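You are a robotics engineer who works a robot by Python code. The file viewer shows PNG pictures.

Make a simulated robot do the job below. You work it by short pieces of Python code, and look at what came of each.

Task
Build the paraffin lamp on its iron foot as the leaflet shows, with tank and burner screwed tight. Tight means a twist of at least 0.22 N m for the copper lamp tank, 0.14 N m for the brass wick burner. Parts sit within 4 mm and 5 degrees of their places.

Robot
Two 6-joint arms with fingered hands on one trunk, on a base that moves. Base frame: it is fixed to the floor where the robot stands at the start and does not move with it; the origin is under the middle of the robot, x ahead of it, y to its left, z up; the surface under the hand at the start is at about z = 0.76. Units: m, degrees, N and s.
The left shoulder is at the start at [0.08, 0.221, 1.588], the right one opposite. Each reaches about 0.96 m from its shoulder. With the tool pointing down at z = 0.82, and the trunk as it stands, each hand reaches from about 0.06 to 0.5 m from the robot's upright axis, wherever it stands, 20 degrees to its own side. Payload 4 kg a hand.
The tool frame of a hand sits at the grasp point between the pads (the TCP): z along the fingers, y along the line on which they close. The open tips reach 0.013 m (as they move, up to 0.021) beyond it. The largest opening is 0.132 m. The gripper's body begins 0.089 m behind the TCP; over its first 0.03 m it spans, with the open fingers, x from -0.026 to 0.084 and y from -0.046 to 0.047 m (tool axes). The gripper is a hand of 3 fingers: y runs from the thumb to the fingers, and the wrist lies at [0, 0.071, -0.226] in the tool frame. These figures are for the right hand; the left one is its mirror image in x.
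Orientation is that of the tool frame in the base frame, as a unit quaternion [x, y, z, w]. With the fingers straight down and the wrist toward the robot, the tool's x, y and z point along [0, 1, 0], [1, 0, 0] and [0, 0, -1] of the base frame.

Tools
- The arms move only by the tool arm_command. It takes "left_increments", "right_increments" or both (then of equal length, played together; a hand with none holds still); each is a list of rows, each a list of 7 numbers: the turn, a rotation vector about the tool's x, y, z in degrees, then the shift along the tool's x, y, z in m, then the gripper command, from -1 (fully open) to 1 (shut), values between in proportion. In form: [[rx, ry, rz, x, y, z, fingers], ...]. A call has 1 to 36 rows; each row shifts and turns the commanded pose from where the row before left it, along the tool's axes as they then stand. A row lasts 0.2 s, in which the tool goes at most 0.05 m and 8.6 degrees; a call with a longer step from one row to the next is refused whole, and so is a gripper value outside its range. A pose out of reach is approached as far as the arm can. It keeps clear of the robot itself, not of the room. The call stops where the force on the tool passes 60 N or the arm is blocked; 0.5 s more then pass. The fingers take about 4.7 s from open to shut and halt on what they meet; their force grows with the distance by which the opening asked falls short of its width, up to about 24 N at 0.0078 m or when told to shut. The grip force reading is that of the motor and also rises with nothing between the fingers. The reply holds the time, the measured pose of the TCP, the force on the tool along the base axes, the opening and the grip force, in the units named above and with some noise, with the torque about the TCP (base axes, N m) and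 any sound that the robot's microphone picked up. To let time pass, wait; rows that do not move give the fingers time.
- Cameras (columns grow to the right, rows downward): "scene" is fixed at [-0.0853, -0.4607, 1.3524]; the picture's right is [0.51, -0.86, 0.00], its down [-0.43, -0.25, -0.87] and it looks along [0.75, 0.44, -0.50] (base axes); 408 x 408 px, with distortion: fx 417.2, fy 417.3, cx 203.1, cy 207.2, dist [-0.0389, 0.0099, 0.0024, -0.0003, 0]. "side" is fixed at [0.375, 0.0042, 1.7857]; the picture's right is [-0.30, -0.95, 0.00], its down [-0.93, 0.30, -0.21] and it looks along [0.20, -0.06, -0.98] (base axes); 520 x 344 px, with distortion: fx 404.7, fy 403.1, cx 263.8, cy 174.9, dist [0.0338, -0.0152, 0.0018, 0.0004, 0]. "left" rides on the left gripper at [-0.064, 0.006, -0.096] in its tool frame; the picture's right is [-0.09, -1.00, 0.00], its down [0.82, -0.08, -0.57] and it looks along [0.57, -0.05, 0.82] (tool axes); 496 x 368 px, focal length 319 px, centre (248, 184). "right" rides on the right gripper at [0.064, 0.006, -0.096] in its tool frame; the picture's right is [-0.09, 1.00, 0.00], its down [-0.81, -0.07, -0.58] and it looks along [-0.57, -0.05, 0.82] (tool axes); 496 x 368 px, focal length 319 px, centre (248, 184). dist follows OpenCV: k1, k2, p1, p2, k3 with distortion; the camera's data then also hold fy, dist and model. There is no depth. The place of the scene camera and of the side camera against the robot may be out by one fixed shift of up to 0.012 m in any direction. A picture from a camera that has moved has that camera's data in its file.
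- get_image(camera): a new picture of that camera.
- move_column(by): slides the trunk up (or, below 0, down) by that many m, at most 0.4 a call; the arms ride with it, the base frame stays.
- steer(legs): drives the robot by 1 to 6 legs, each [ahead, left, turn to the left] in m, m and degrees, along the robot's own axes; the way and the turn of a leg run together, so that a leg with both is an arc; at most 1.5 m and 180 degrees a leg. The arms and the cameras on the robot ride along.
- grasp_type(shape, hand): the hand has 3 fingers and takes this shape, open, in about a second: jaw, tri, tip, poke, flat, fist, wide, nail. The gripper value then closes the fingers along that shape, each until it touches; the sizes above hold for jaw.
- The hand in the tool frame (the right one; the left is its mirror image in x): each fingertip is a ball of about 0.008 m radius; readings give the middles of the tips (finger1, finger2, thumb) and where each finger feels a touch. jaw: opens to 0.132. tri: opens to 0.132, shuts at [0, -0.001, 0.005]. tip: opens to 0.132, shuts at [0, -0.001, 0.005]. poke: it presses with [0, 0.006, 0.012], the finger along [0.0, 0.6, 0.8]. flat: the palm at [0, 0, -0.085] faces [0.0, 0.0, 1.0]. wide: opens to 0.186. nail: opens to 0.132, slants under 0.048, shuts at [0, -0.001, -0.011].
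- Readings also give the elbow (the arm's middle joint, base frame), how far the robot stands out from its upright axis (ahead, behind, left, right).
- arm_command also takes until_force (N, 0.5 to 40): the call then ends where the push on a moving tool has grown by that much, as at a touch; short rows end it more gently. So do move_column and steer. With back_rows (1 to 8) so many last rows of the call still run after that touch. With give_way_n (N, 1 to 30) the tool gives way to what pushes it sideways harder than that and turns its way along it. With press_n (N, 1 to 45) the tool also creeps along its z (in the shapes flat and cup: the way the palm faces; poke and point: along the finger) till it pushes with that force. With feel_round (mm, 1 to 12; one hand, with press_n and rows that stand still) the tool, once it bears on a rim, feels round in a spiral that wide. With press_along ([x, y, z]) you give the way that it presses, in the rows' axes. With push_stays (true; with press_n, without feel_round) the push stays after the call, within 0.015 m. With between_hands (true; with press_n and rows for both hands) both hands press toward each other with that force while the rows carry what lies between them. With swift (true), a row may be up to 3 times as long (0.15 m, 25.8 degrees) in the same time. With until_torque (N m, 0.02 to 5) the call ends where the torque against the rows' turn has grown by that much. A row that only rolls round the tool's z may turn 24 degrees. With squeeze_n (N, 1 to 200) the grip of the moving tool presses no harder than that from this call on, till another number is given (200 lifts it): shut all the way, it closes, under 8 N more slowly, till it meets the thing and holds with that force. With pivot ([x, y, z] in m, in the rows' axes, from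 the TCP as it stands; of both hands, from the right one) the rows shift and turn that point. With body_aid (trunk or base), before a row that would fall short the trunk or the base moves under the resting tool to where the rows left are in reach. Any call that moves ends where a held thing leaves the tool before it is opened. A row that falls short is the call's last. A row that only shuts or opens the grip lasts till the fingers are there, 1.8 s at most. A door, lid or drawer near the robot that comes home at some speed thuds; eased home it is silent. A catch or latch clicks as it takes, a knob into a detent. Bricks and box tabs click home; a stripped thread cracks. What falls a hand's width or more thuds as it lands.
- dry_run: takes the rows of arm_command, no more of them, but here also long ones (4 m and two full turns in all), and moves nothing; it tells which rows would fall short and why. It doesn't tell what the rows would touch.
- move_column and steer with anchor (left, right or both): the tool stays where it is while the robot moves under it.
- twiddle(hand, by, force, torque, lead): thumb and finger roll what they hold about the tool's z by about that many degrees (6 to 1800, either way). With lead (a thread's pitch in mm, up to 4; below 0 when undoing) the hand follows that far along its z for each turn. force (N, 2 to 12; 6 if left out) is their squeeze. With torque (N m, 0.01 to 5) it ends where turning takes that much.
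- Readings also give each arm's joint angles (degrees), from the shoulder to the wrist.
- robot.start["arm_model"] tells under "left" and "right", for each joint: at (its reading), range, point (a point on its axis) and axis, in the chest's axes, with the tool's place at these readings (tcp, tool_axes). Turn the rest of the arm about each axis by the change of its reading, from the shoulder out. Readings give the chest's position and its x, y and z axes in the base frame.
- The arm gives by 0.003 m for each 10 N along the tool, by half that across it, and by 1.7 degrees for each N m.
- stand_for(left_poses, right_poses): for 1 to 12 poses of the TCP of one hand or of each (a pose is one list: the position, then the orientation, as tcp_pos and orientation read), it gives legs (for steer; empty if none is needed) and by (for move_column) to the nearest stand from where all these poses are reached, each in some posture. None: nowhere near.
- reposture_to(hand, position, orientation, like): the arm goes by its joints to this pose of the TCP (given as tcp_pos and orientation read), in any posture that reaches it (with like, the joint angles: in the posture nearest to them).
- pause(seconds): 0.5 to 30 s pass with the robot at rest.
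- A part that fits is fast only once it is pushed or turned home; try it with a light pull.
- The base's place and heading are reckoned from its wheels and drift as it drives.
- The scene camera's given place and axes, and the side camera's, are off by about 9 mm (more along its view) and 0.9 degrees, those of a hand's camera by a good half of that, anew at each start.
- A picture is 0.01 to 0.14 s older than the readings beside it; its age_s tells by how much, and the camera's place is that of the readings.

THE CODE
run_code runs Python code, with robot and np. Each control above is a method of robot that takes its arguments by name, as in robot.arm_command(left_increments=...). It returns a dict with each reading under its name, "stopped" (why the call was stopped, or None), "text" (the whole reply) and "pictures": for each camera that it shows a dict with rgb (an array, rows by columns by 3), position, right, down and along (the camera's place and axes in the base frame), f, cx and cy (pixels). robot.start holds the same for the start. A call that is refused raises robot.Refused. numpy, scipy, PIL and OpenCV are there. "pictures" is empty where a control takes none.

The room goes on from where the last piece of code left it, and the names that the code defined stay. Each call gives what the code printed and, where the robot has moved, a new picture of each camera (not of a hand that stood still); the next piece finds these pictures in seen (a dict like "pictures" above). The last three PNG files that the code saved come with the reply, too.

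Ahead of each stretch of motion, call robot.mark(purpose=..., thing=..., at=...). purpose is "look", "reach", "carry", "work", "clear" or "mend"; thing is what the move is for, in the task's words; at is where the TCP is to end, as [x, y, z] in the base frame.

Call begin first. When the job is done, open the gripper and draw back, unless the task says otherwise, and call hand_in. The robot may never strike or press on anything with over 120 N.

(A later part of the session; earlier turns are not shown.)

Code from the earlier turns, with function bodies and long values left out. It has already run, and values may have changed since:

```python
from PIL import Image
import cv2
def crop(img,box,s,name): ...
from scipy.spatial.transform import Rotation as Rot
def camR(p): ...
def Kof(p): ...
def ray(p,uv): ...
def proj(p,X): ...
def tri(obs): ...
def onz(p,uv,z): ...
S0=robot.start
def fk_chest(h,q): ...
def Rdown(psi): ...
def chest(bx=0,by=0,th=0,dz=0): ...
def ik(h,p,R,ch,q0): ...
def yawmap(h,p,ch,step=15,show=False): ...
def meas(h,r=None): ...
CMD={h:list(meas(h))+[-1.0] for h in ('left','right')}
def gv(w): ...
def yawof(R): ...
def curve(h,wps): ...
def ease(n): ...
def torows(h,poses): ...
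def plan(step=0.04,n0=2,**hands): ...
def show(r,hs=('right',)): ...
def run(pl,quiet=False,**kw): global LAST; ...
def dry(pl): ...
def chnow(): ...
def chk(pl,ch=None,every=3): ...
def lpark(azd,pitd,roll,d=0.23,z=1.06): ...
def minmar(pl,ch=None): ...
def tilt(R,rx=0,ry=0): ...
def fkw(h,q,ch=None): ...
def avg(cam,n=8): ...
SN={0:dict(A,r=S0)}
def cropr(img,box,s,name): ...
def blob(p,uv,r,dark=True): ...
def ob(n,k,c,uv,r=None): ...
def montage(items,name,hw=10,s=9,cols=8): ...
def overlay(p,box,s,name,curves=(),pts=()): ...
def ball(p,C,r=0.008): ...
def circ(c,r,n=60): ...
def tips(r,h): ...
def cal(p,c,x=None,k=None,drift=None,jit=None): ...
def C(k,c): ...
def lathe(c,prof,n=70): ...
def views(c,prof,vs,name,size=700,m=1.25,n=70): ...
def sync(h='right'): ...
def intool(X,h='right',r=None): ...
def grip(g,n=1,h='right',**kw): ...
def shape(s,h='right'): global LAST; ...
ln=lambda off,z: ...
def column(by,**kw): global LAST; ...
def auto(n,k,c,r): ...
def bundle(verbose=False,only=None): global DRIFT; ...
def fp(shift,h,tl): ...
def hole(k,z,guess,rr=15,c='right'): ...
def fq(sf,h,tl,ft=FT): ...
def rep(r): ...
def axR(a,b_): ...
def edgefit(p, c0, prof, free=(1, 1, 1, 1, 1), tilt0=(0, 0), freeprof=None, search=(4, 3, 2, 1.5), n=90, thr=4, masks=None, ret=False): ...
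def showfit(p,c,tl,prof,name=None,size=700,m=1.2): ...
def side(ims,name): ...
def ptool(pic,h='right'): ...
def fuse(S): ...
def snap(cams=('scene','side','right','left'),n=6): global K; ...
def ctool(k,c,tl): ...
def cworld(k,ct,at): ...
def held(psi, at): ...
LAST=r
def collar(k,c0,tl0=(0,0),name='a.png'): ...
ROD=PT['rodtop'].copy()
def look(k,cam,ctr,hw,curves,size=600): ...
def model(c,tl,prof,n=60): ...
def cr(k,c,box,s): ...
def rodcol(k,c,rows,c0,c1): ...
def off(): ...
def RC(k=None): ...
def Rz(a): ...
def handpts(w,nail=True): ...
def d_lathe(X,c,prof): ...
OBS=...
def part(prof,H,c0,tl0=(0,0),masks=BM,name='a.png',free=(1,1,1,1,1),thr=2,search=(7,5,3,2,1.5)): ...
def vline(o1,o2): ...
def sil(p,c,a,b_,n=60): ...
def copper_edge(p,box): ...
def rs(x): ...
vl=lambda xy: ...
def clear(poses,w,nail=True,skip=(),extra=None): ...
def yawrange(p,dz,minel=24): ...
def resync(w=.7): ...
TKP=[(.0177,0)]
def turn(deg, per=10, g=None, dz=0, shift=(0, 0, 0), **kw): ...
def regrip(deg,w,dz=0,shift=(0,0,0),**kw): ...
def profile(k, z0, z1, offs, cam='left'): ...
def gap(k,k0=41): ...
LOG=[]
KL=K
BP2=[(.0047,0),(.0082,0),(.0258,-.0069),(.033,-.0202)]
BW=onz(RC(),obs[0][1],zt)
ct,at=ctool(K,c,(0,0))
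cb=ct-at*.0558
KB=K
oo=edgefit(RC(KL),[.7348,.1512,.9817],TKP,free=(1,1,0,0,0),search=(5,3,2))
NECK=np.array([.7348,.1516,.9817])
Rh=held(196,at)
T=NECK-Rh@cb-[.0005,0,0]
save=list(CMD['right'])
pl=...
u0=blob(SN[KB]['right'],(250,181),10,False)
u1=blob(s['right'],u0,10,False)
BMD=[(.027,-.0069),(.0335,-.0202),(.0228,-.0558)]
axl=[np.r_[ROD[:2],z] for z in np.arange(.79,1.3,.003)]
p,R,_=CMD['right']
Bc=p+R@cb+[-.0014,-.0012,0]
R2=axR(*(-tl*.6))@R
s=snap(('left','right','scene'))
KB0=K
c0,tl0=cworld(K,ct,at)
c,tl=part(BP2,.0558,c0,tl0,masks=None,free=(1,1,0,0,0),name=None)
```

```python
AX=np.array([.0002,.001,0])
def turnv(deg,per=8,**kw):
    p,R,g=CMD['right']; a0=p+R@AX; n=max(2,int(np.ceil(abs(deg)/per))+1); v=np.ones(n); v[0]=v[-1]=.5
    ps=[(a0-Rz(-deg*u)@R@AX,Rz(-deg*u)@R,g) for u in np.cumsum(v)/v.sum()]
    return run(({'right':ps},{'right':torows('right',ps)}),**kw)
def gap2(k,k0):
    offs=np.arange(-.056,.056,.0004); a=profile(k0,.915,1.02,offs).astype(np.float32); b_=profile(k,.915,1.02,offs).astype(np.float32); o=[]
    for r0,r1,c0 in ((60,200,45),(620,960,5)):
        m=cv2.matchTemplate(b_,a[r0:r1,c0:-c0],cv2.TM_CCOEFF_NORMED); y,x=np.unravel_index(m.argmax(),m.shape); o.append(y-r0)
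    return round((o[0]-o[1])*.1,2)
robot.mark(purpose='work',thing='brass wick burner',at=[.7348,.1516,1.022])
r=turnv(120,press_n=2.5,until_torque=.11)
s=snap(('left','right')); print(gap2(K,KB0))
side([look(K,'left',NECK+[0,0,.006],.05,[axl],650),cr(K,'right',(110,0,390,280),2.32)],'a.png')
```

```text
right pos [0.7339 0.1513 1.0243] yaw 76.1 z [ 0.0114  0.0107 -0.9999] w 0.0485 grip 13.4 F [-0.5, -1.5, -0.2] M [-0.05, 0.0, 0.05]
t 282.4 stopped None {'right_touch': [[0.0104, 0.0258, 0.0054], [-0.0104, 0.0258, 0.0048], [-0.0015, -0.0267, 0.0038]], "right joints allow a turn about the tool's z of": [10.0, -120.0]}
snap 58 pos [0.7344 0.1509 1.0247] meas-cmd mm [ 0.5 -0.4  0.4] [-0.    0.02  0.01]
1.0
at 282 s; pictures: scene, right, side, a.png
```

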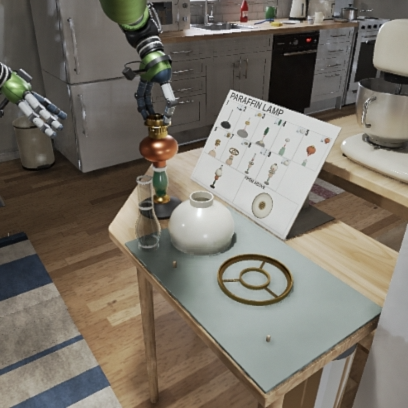

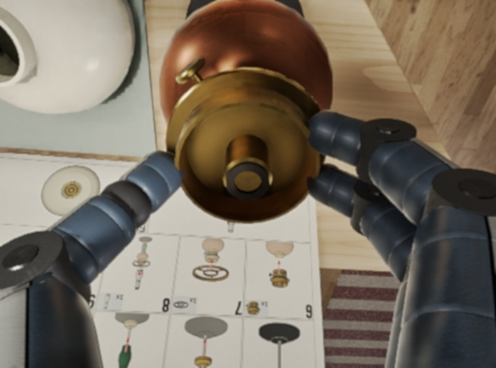

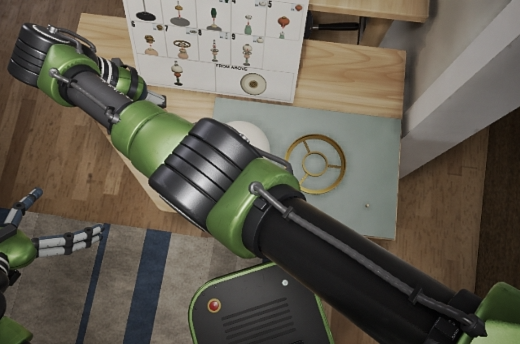

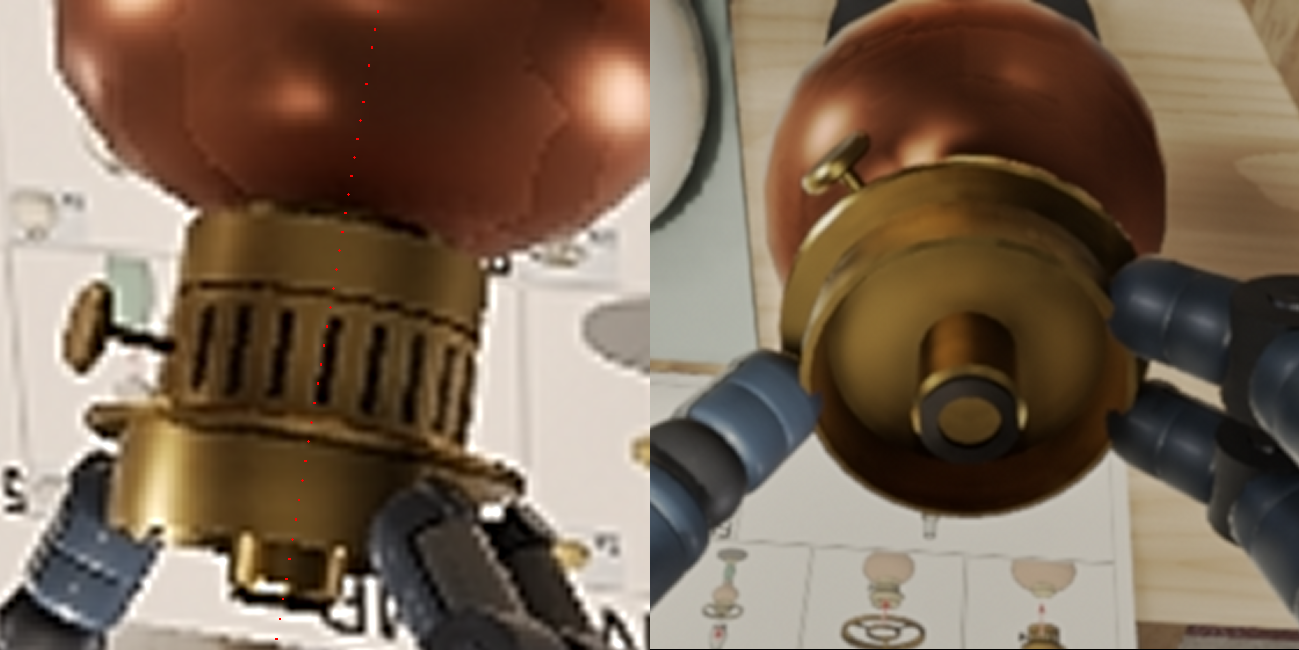

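```python
def regrip(deg,w,dz=0,shift=(0,0,0),level=None,**kw):
    p,R,_=CMD['right']; n=int(np.ceil(deg/21))+1; v=np.ones(n); v[0]=v[-1]=.5; ps=[(p,R,gv(w))]; a0=p+R@AX; k=1
    if level is not None:
        R=Rot.from_rotvec(np.cross(level,[0,0,-1.])).as_matrix()@R@Rz(-5); deg-=5; ps.append((a0-R@AX,R,gv(w))); k=2
    for u in np.cumsum(v)/v.sum():
        Q=R@Rz(-deg*u); ps.append((a0+u*(np.array(shift)+[0,0,dz])-Q@AX,Q,gv(w)))
    ps.append((ps[-1][0],ps[-1][1],1.0)); rows=torows('right',ps)
    for row in rows[k:]: row[0]=row[1]=0.0
    rows[0][:6]=rows[-1][:6]=[0.0]*6
    return run(({'right':ps},{'right':rows}),**kw)
for i in range(3):
    r=regrip(122,.062,level=[.009,.0115,-1] if i==0 else None,dz=-.0004); assert not r['stopped']
    r=turn(122,per=9,dz=-.0008,until_torque=.11)
    s=snap(('left','right'),3); print(gap2(K,KB0))
    if r['stopped']: break
side([look(K,'left',NECK+[0,0,.006],.05,[axl],650),cr(K,'right',(110,0,390,280),2.32)],'b.png')
```

```text
right pos [0.7354 0.1515 1.023 ] yaw -162.0 z [-0.006   0.0019 -1.    ] w 0.0478 grip 13.7 F [0.7, 0.7, -0.5] M [-0.03, 0.08, 0.06]
t 286.7 stopped None {'right_touch': [[0.0093, 0.027, 0.0057], [-0.0093, 0.0275, 0.0074], [0.0012, -0.0268, 0.0044]], "right joints allow a turn about the tool's z of": [130.0, 0.0]}
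right pos [0.7354 0.1502 1.0232] yaw 76.3 z [ 0.0054  0.0114 -0.9999] w 0.0476 grip 13.8 F [2.6, -2.2, 1.6] M [0.04, -0.04, 0.01]
t 290.2 stopped None {'right_touch': [[0.0102, 0.0273, 0.0055], [-0.0098, 0.0277, 0.0068], [0.0009, -0.0276, 0.0046]], "right joints allow a turn about the tool's z of": [10.0, -120.0]}
snap 59 pos [0.7354 0.1501 1.0234] meas-cmd mm [ 1.5 -1.2  0.3] [ 0.67 -0.23  0.22]
1.7
right pos [0.7343 0.1525 1.0222] yaw -161.8 z [-0.0049  0.0035 -1.    ] w 0.05 grip 14.1 F [-0.3, 0.2, 0.5] M [-0.06, 0.18, 0.0]
t 294.2 stopped None {'right_touch': [[0.0069, 0.0324, 0.0142], [-0.0076, 0.0328, 0.0149], [0.0011, -0.0262, 0.0041]], "right joints allow a turn about the tool's z of": [130.0, 0.0]}
right pos [0.7359 0.1508 1.021 ] yaw 76.0 z [ 0.0111  0.0087 -0.9999] w 0.0499 grip 13.6 F [2.9, 0.7, -1.0] M [0.12, -0.06, 0.01]
t 297.9 stopped None {'right_touch': [[0.0074, 0.0331, 0.0142], [-0.0065, 0.0337, 0.0143], [0.0009, -0.0272, 0.0042]], "right joints allow a turn about the tool's z of": [10.0, -120.0]}
snap 60 pos [0.7358 0.1506 1.0207] meas-cmd mm [ 1.9 -0.7 -1.2] [ 0.52 -0.53 -0.11]
8.4
right pos [0.7345 0.1521 1.0211] yaw -161.9 z [-0.0076  0.0031 -1.    ] w 0.049 grip 13.9 F [2.1, 0.8, -0.4] M [-0.05, 0.13, 0.04]
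t 301.9 stopped None {'right_touch': [[0.0068, 0.0317, 0.0143], [-0.0068, 0.033, 0.0153], [0.0011, -0.028, 0.0037]], "right joints allow a turn about the tool's z of": [130.0, 0.0]}
right pos [0.7346 0.1504 1.0203] yaw 76.3 z [ 0.0054  0.0114 -0.9999] w 0.0493 grip 14.0 F [2.6, 0.6, 3.7] M [0.23, -0.09, 0.04]
t 305.4 stopped None {'right_touch': [[0.0075, 0.0332, 0.0134], [-0.0075, 0.0336, 0.0152], [0.0007, -0.0273, 0.0038]], "right joints allow a turn about the tool's z of": [10.0, -120.0]}
snap 61 pos [0.7345 0.1502 1.0202] meas-cmd mm [ 0.6 -1.1 -0.6] [ 0.7  -0.28  0.18]
26.6
at 305 s; pictures: scene, right, side, b.png
```

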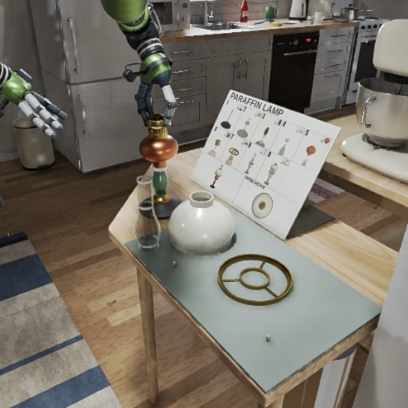

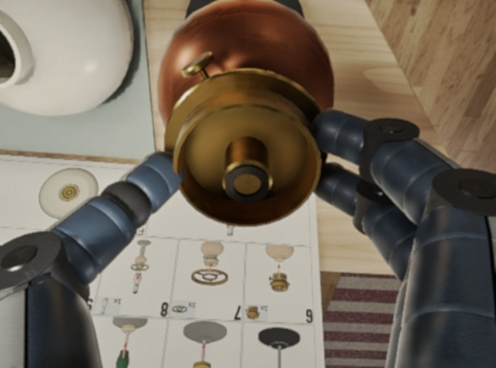

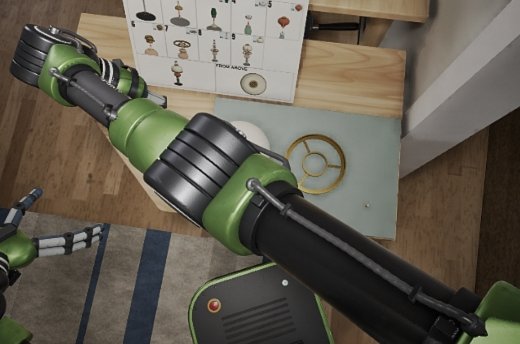

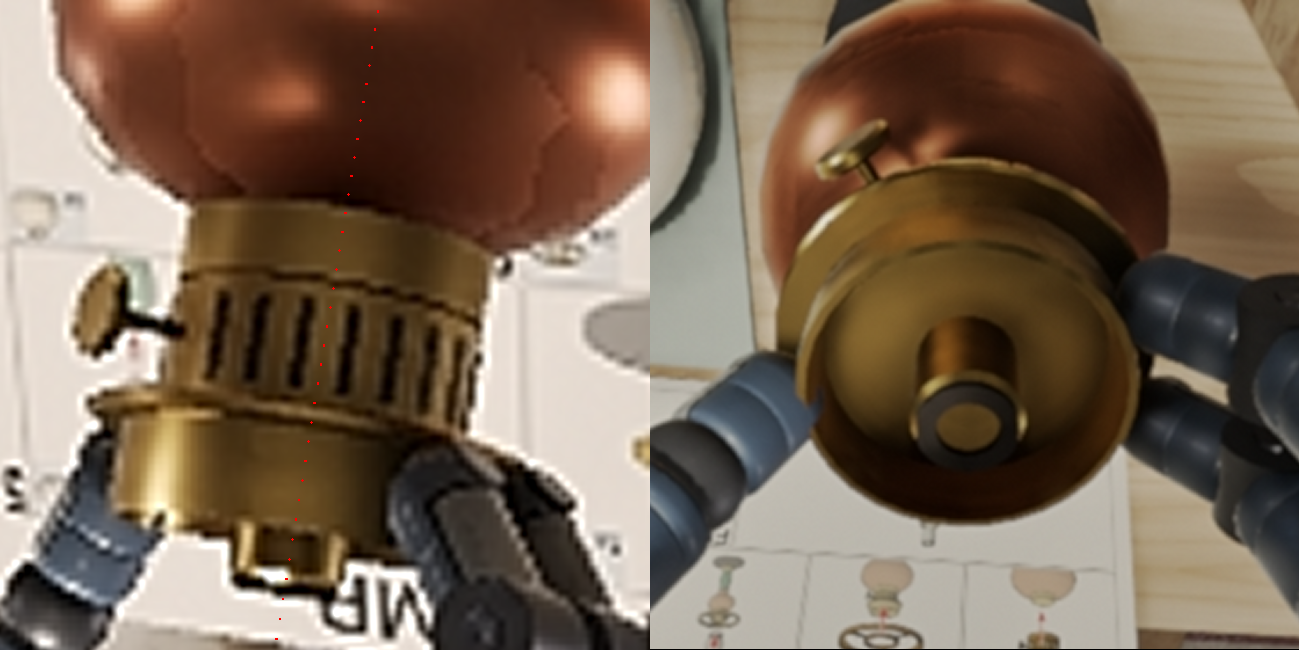

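```python
for i in range(2):
    r=regrip(122,.062,dz=.0018 if i==0 else 0); assert not r['stopped']
    r=turn(122,per=7,dz=-.0007,until_torque=.11)
    if r['stopped']: break
s=snap(('left','right'),3)
side([look(K,'left',NECK+[0,0,.006],.05,[axl],650),cr(K,'right',(110,0,390,280),2.32)],'a.png')
```

```text
right pos [0.7341 0.1507 1.0207] yaw -162.0 z [-0.0044  0.0007 -1.    ] w 0.0507 grip 14.3 F [0.8, 0.4, -0.4] M [-0.05, 0.17, 0.04]
t 310.6 stopped None {'right_touch': [[0.0069, 0.0325, 0.013], [-0.0071, 0.0322, 0.0144], [0.001, -0.0281, 0.0037]], "right joints allow a turn about the tool's z of": [130.0, 0.0]}
right pos [0.7326 0.1495 1.02  ] yaw 76.1 z [ 0.0067  0.0052 -1.    ] w 0.0507 grip 14.2 F [2.5, 2.4, -0.1] M [0.16, -0.08, 0.03]
t 314.8 stopped None {'right_touch': [[0.0068, 0.0327, 0.0132], [-0.0071, 0.0329, 0.0141], [0.0009, -0.0269, 0.0044]], "right joints allow a turn about the tool's z of": [10.0, -120.0]}
right pos [0.7349 0.1507 1.0203] yaw -161.9 z [-0.0072  0.0003 -1.    ] w 0.0492 grip 13.9 F [1.1, -0.4, 1.5] M [-0.04, 0.14, 0.02]
t 318.8 stopped None {'right_touch': [[0.0065, 0.0323, 0.0139], [-0.0074, 0.0318, 0.0144], [0.0008, -0.0274, 0.0046]], "right joints allow a turn about the tool's z of": [130.0, 0.0]}
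right pos [0.7352 0.1495 1.0199] yaw 95.8 z [ 0.0036  0.0082 -1.    ] w 0.0496 grip 14.0 F [3.5, -1.2, 0.3] M [0.02, -0.05, -0.15]
t 322.7 stopped stopped in row 18 (right hand): the torque grew by the amount asked; the commanded pose is now the measured one {'right_touch': [[0.0076, 0.0318, 0.0127], [-0.0072, 0.0332, 0.0137], [0.001, -0.0266, 0.0039]], "right joints allow a turn about the tool's z of": [30.0, -100.0], 'stopped in row 18 (right hand)': 'the torque grew by the amount asked; the commanded pose is now the measured one'}
snap 62 pos [0.7346 0.1496 1.0202] meas-cmd mm [-0.6  0.1  0.3] [ 0.06 -0.07 -0.01]
at 323 s; pictures: scene, right, side, a.png
```

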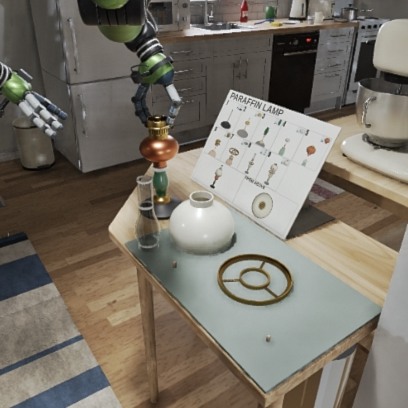

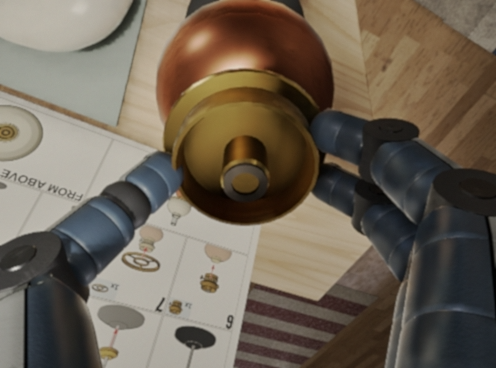

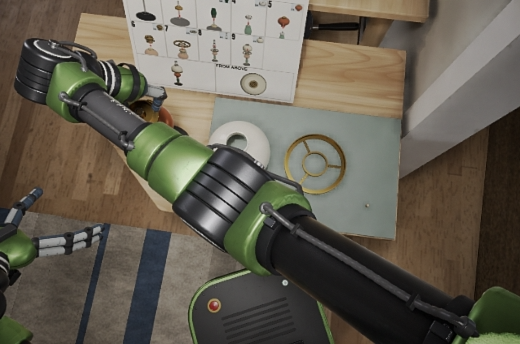

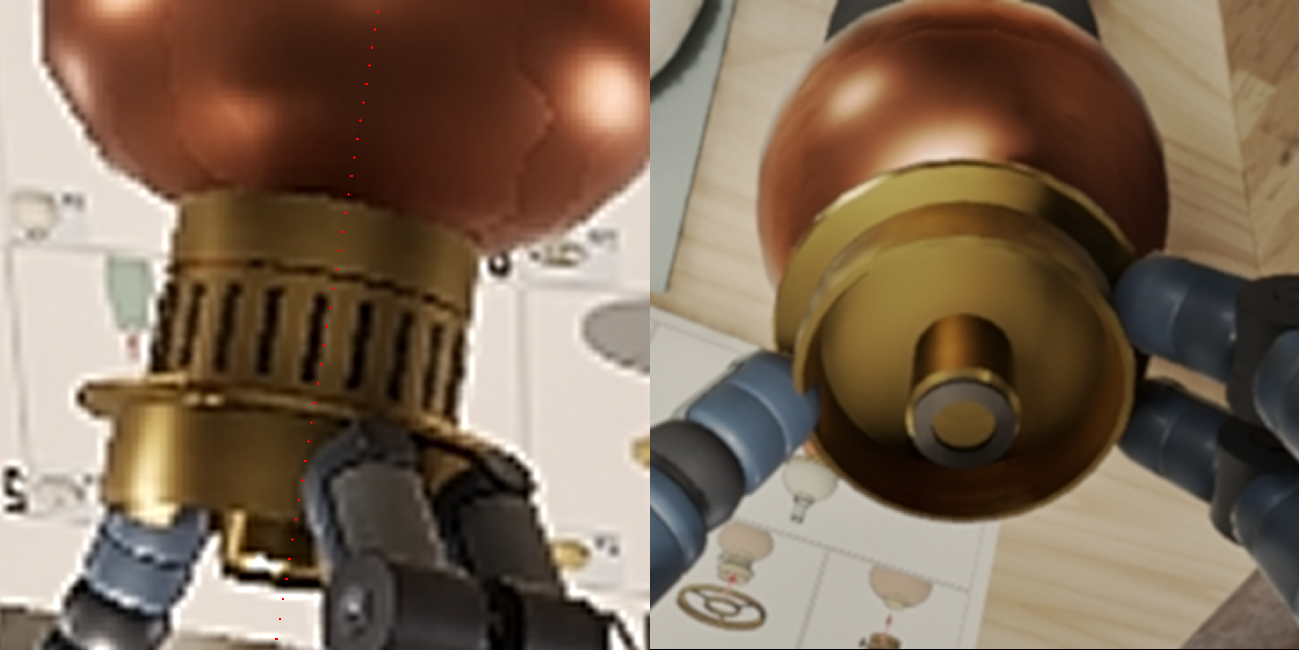

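```python
hits=0
for i in range(7):
    r=turn(4 if i==0 else 2.5,per=2,squeeze_n=18,shift=(.0008,-.0002,0) if i==0 else (0,0,0),quiet=True); LOG.append(r['right_moment'][2])
    print(round(yawof(meas('right')[1]),1),r['right_moment'],r['right_ft_force'],r['right_grip_force'],r['stopped'],[k for k in r if k not in S0])
    hits+=r['right_moment'][2]>=.22
    if hits>=2 or r['right_moment'][2]>=.26: break
s=snap(('left','right'),3)
side([look(K,'left',NECK+[0,0,-.09],.16,[axl],650),cr(K,'right',(110,0,390,280),2.32)],'b.png')
```

```text
92.7 [0.07, 0.01, 0.18] [0.6, -1.6, 0.3] 18.0 None ['right_touch', "right joints allow a turn about the tool's z of"]
90.8 [0.07, 0.01, 0.24] [0.7, -1.7, 1.1] 17.9 None ['right_touch', "right joints allow a turn about the tool's z of"]
87.9 [0.04, 0.03, 0.29] [0.1, -1.9, 0.5] 18.0 None ['right_touch', "right joints allow a turn about the tool's z of"]
snap 63 pos [0.7347 0.1496 1.0199] meas-cmd mm [-1.2  0.3 -0. ] [ 0.08 -0.08  1.06]
at 326 s; pictures: scene, right, side, b.png
```

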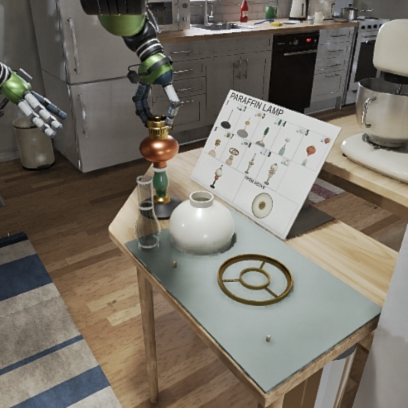

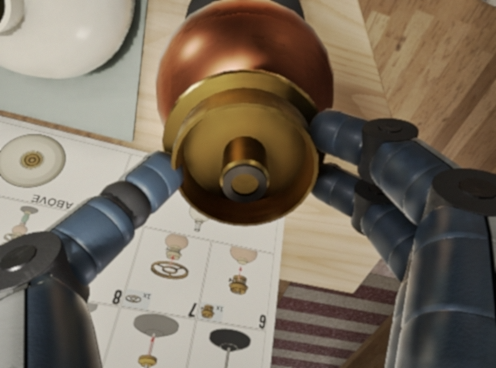

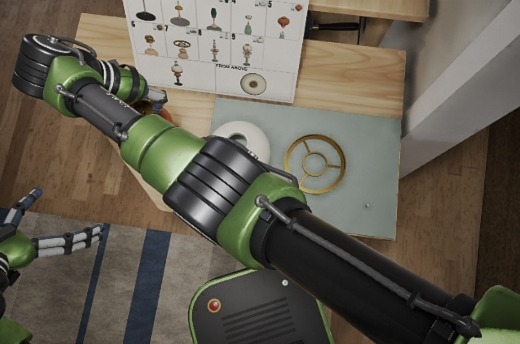

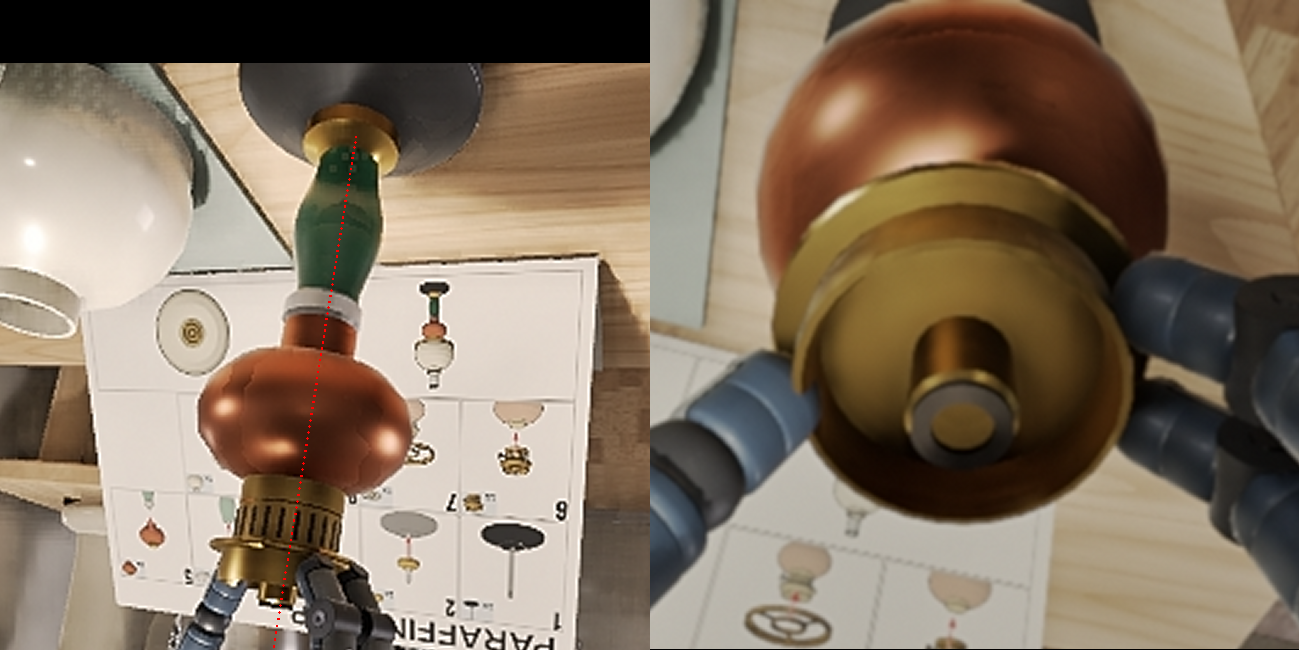

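```python
import inspect
snap(n=8)
rc=np.array([0.5785,-0.202,0.7672])
RGP=[(0.077,0.0),(0.077,0.0123),(0.029,0.007),(0.033,0.007)]
cur=[circ(rc+[0,0,z],r,60) for r,z in RGP]
side([look(K,'scene',rc,0.11,[],750),look(K,'side',rc,0.11,[],750)],'a.png')
side([Image.fromarray(SN[K]['scene']['rgb']).resize((816,816),Image.BICUBIC),Image.fromarray(SN[K]['side']['rgb']).resize((1040,688),Image.BICUBIC)],'b.png')
print(sorted(SN.keys()))
for k in sorted(SN):
    if 'right' in SN[k]:
        p=C(k,'right'); u=proj(p,rc)[0]; d=(rc-p['position'])@p['along']
        if d>0 and -50<u[0]<546 and -50<u[1]<418: print(k,u.round(),round(np.linalg.norm(rc-p['position']),3))
```

```text
snap 64 pos [0.7347 0.1496 1.0199] meas-cmd mm [-1.2  0.3 -0. ] [ 0.08 -0.08  1.06]
[0, 1, 2, 3, 4, 5, 6, 7, 8, 9, 10, 11, 12, 13, 14, 15, 16, 17, 18, 19, 20, 21, 22, 23, 24, 25, 26, 27, 28, 29, 30, 31, 32, 33, 34, 35, 36, 37, 38, 39, 40, 41, 42, 43, 44, 45, 46, 47, 48, 49, 50, 51, 52, 53, 54, 55, 56, 57, 58, 59, 60, 61, 62, 63, 64]
1 [138. 206.] 0.284
2 [107. 297.] 0.219
3 [107. 292.] 0.221
4 [114. 279.] 0.228
5 [121. 271.] 0.235
6 [ 99. 321.] 0.213
7 [ 98. 325.] 0.213
8 [ 98. 325.] 0.213
9 [107. 303.] 0.22
10 [107. 303.] 0.22
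38 [417. 196.] 0.3
39 [450. 246.] 0.26
53 [407. 215.] 0.279
54 [430. 249.] 0.255
55 [414. 224.] 0.271
at 326 s; pictures: a.png, b.png
```

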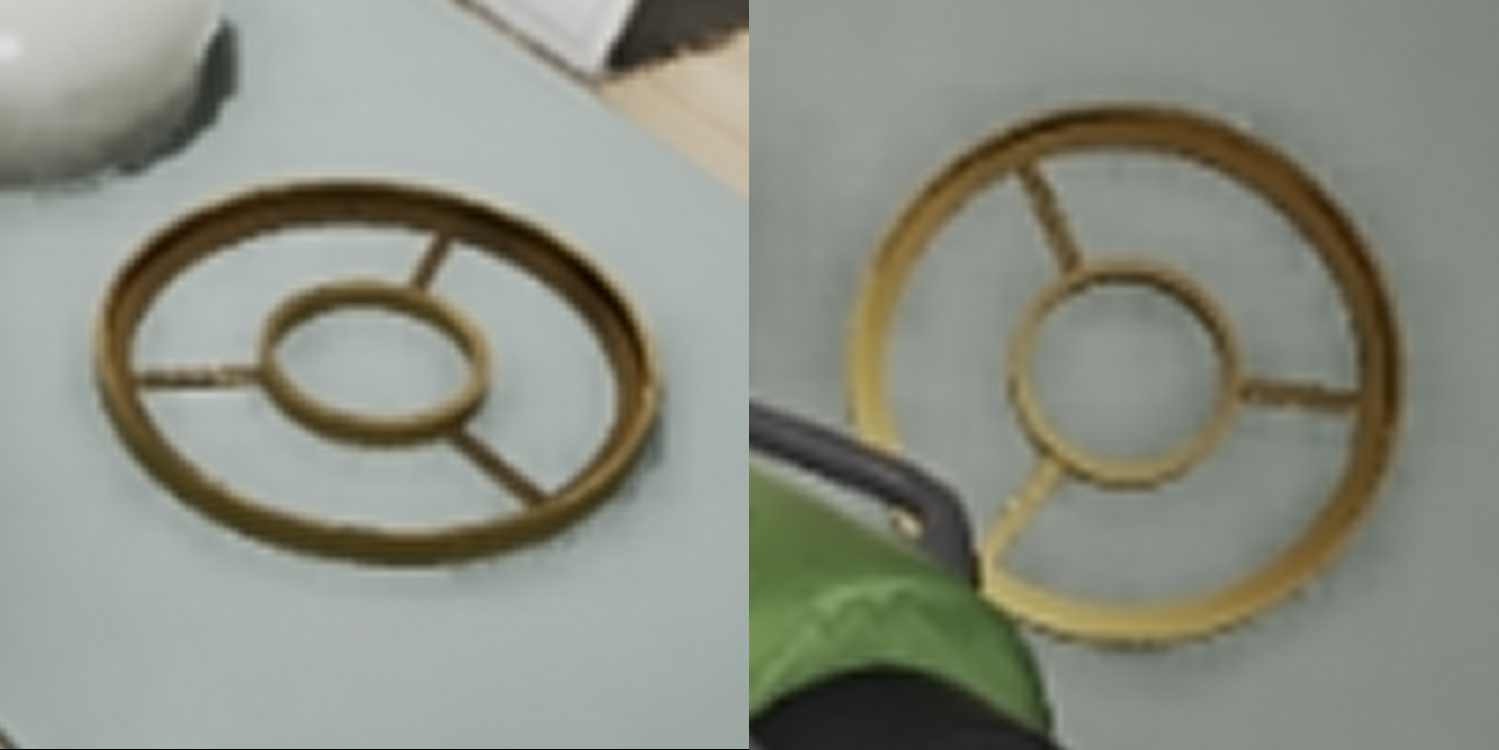

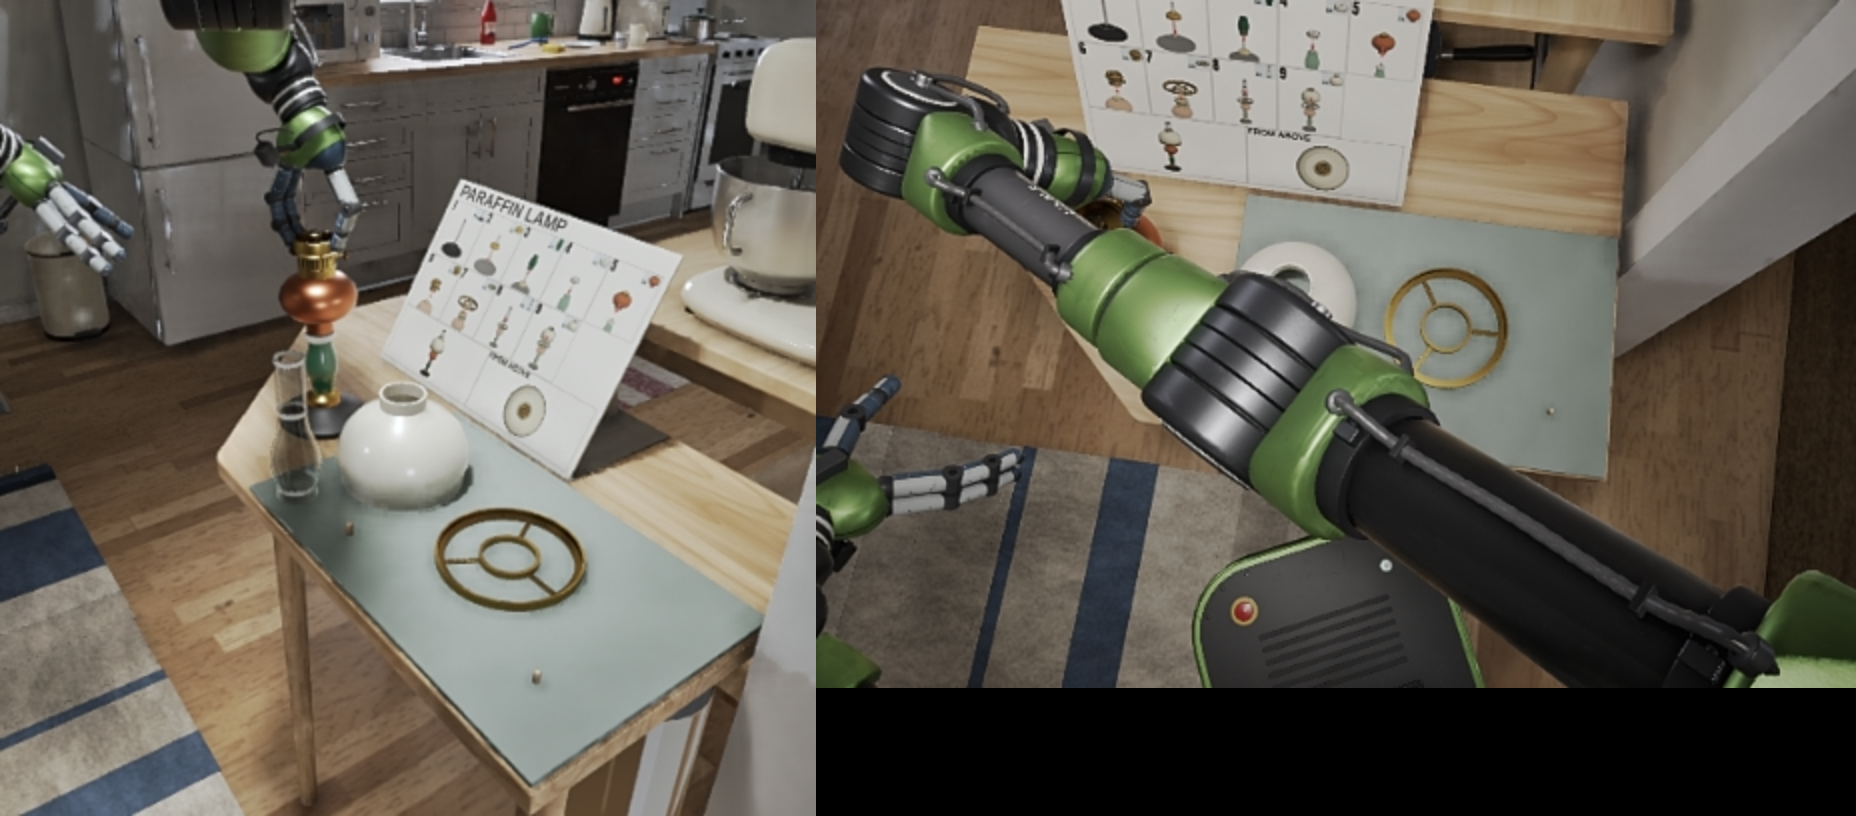

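```python
side([look(1,'right',rc,0.1,[],900),look(5,'right',rc,0.11,[],900)],'a.png')
side([look(38,'right',rc,0.1,[],900),look(53,'right',rc,0.11,[],900)],'b.png')
print(LAST['text'])
```

```text
clock: 325.9
left_tcp_pos: [0.5753, 0.3284, 1.0258]
left_orientation: [0.847, -0.368, 0.329, 0.195]
left_ft_force: [-0.6, 0.5, 0.7]
left_moment: [-0.01, 0.01, -0.01]
left_width: 0.1319
left_grip_force: 0.1
left_shape: jaw
left_fingertips: [[-0.0129, 0.074, 0.0057], [0.0122, 0.0738, 0.0051], [0.0002, -0.0751, 0.0035]]
left_joint angles: [30.6, -21.2, 0.0, 116.9, 33.1, -52.1, -160.6]
left_elbow: [0.131, 0.2513, 1.1889]
right_tcp_pos: [0.7349, 0.1497, 1.0198]
right_orientation: [0.018, 1.0, 0.005, 0.002]
right_ft_force: [0.1, -1.9, 0.5]
right_moment: [0.04, 0.03, 0.29]
right_width: 0.0491
right_grip_force: 18.0
right_shape: jaw
right_fingertips: [[0.0125, 0.0336, 0.0049], [-0.0122, 0.033, 0.0048], [-0.0001, -0.0333, 0.0037]]
right_touch: [[0.0061, 0.0314, 0.0134], [-0.0064, 0.0318, 0.0137], [0.0011, -0.0273, 0.0038]]
right_joint angles: [-35.9, 48.4, 0.0, 32.9, -32.2, -105.8, -53.9]
right_elbow: [0.4642, 0.038, 1.3335]
right joints allow a turn about the tool's z of: [20.0, -110.0]
trunk travel left (down, up): [-0.806, 0.034]
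robot x, y, heading: [0.1366, 0.0825, -0.0]
stands out: [0.654, 0.29, 0.389, 0.342]
chest position: [0.139, 0.061, 1.5564]
chest axes: [[1.0, -0.001, -0.0022], [0.001, 0.9999, 0.0126], [0.0022, -0.0126, 0.9999]]
at 326 s; pictures: a.png, b.png
```

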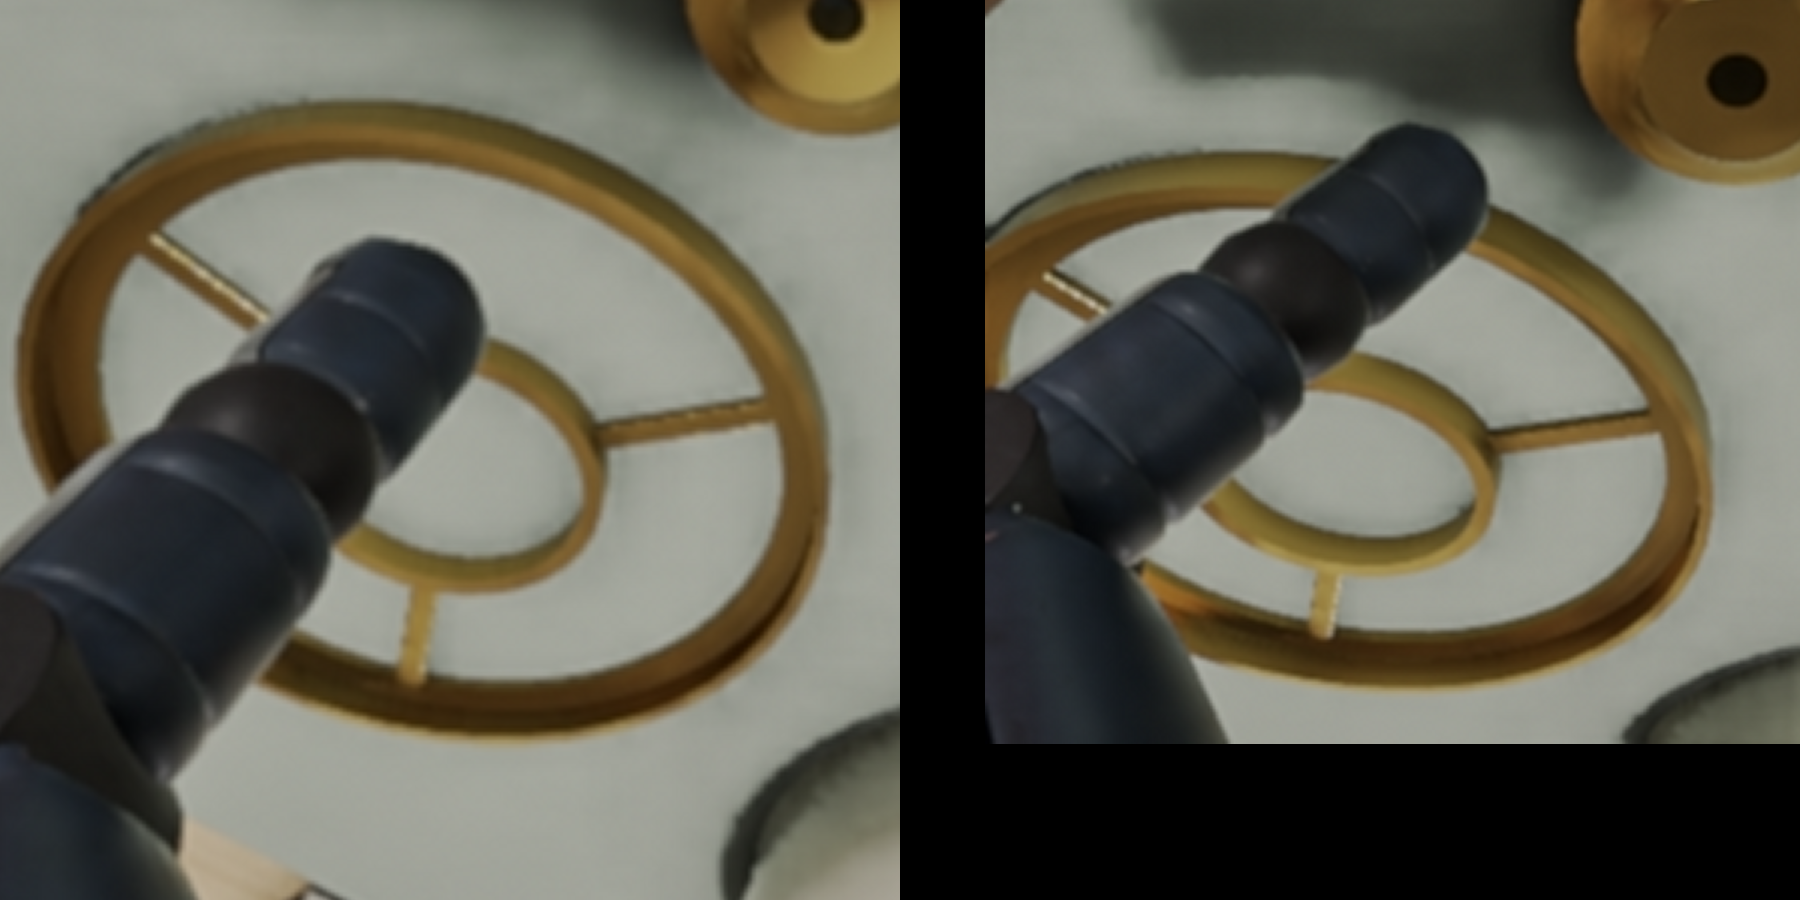

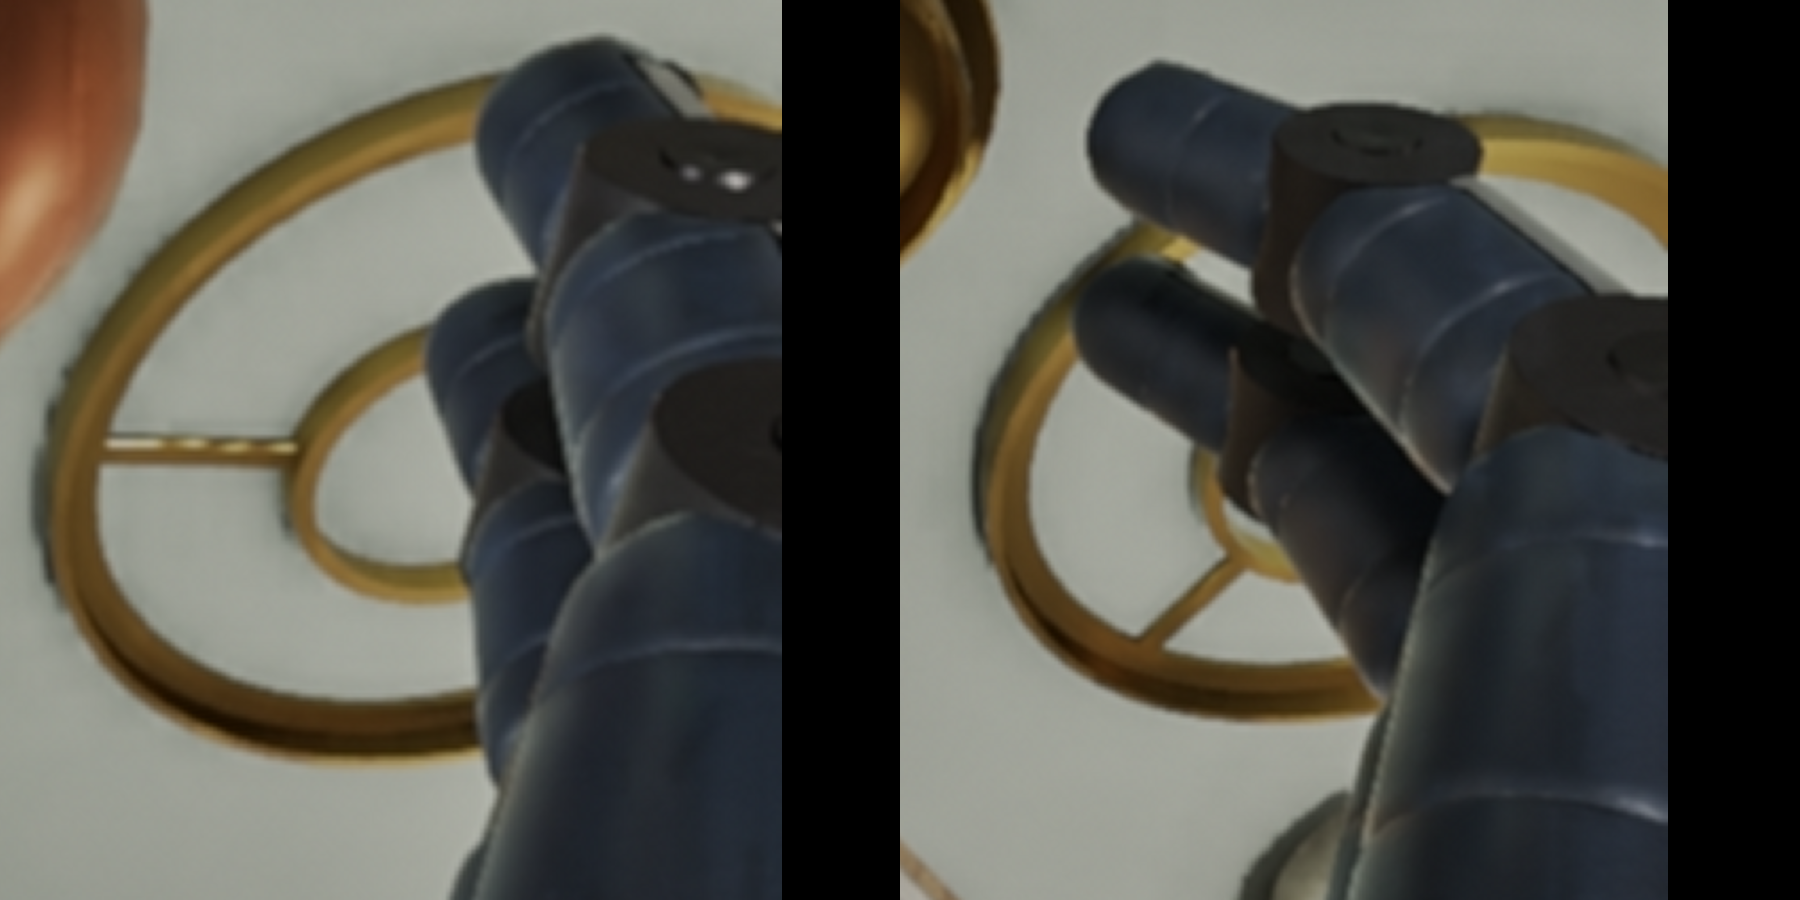

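```python
ims=[]
for k,cam in [(1,'right'),(5,'right'),(38,'right'),(53,'right'),(64,'scene'),(64,'side')]:
    p=C(k,cam)
    prof=[(0.077,0.0),(0.077,0.0115),(0.069,0.0),(0.033,0.0),(0.033,0.006)]
    mk=[(.45,1.1),(-1.1,.2),(-1.1,-.1),(.3,1.1),(-1.1,-.1)]
    c,tl,pr,q=edgefit(p,rc,prof,free=(1,1,0,0,0),freeprof=[(1,0),(1,1),(1,0),(0,0),(0,1)] if cam!='side' else None,masks=mk,thr=5,search=(3,2,1.5))
    print(k,cam,c,(pr*1e3).round(1).tolist(),q)
    if k in(1,38): ims.append(showfit(p,c,tl,pr,None,800))
side(ims,'c.png')
OBS.pop('burner',None)
OBS['lamp']=(np.array([0.734,0.151]),[(0.062,0.763),(0.062,0.771),(0.024,0.8),(0.022,0.85),(0.02,0.91),(0.043,0.922),(0.051,0.942),(0.043,0.962),(0.045,0.985),(0.0335,1.006),(0.027,1.007),(0.027,1.02),(0.008,1.027)])
print(yawrange(np.array([0.5785,-0.202,0.762]),0))
```

```text
1 right [ 0.5799 -0.2014  0.7672] [[80.0, 0.0], [77.2, 10.7], [69.8, 0.0], [33.0, 0.0], [33.0, 7.6]] (142, 0.09)
5 right [ 0.5802 -0.2015  0.7672] [[80.2, 0.0], [77.3, 11.1], [70.3, 0.0], [33.0, 0.0], [33.0, 5.5]] (125, 0.1)
38 right [ 0.5799 -0.2016  0.7672] [[80.0, 0.0], [80.5, 7.5], [69.5, 0.0], [33.0, 0.0], [33.0, 7.4]] (111, 0.12)
53 right [ 0.5795 -0.2015  0.7672] [[79.7, 0.0], [80.0, 10.0], [69.9, 0.0], [33.0, 0.0], [33.0, 7.9]] (69, 0.14)
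64 scene [ 0.5791 -0.201   0.7672] [[79.8, 0.0], [77.4, 10.5], [69.3, 0.0], [33.0, 0.0], [33.0, -3.8]] (200, 0.1)
64 side [ 0.5776 -0.201   0.7672] [[77.0, 0.0], [77.0, 11.5], [69.0, 0.0], [33.0, 0.0], [33.0, 6.0]] (191, 0.33)
[-185, 165]
at 326 s; pictures: c.png
```

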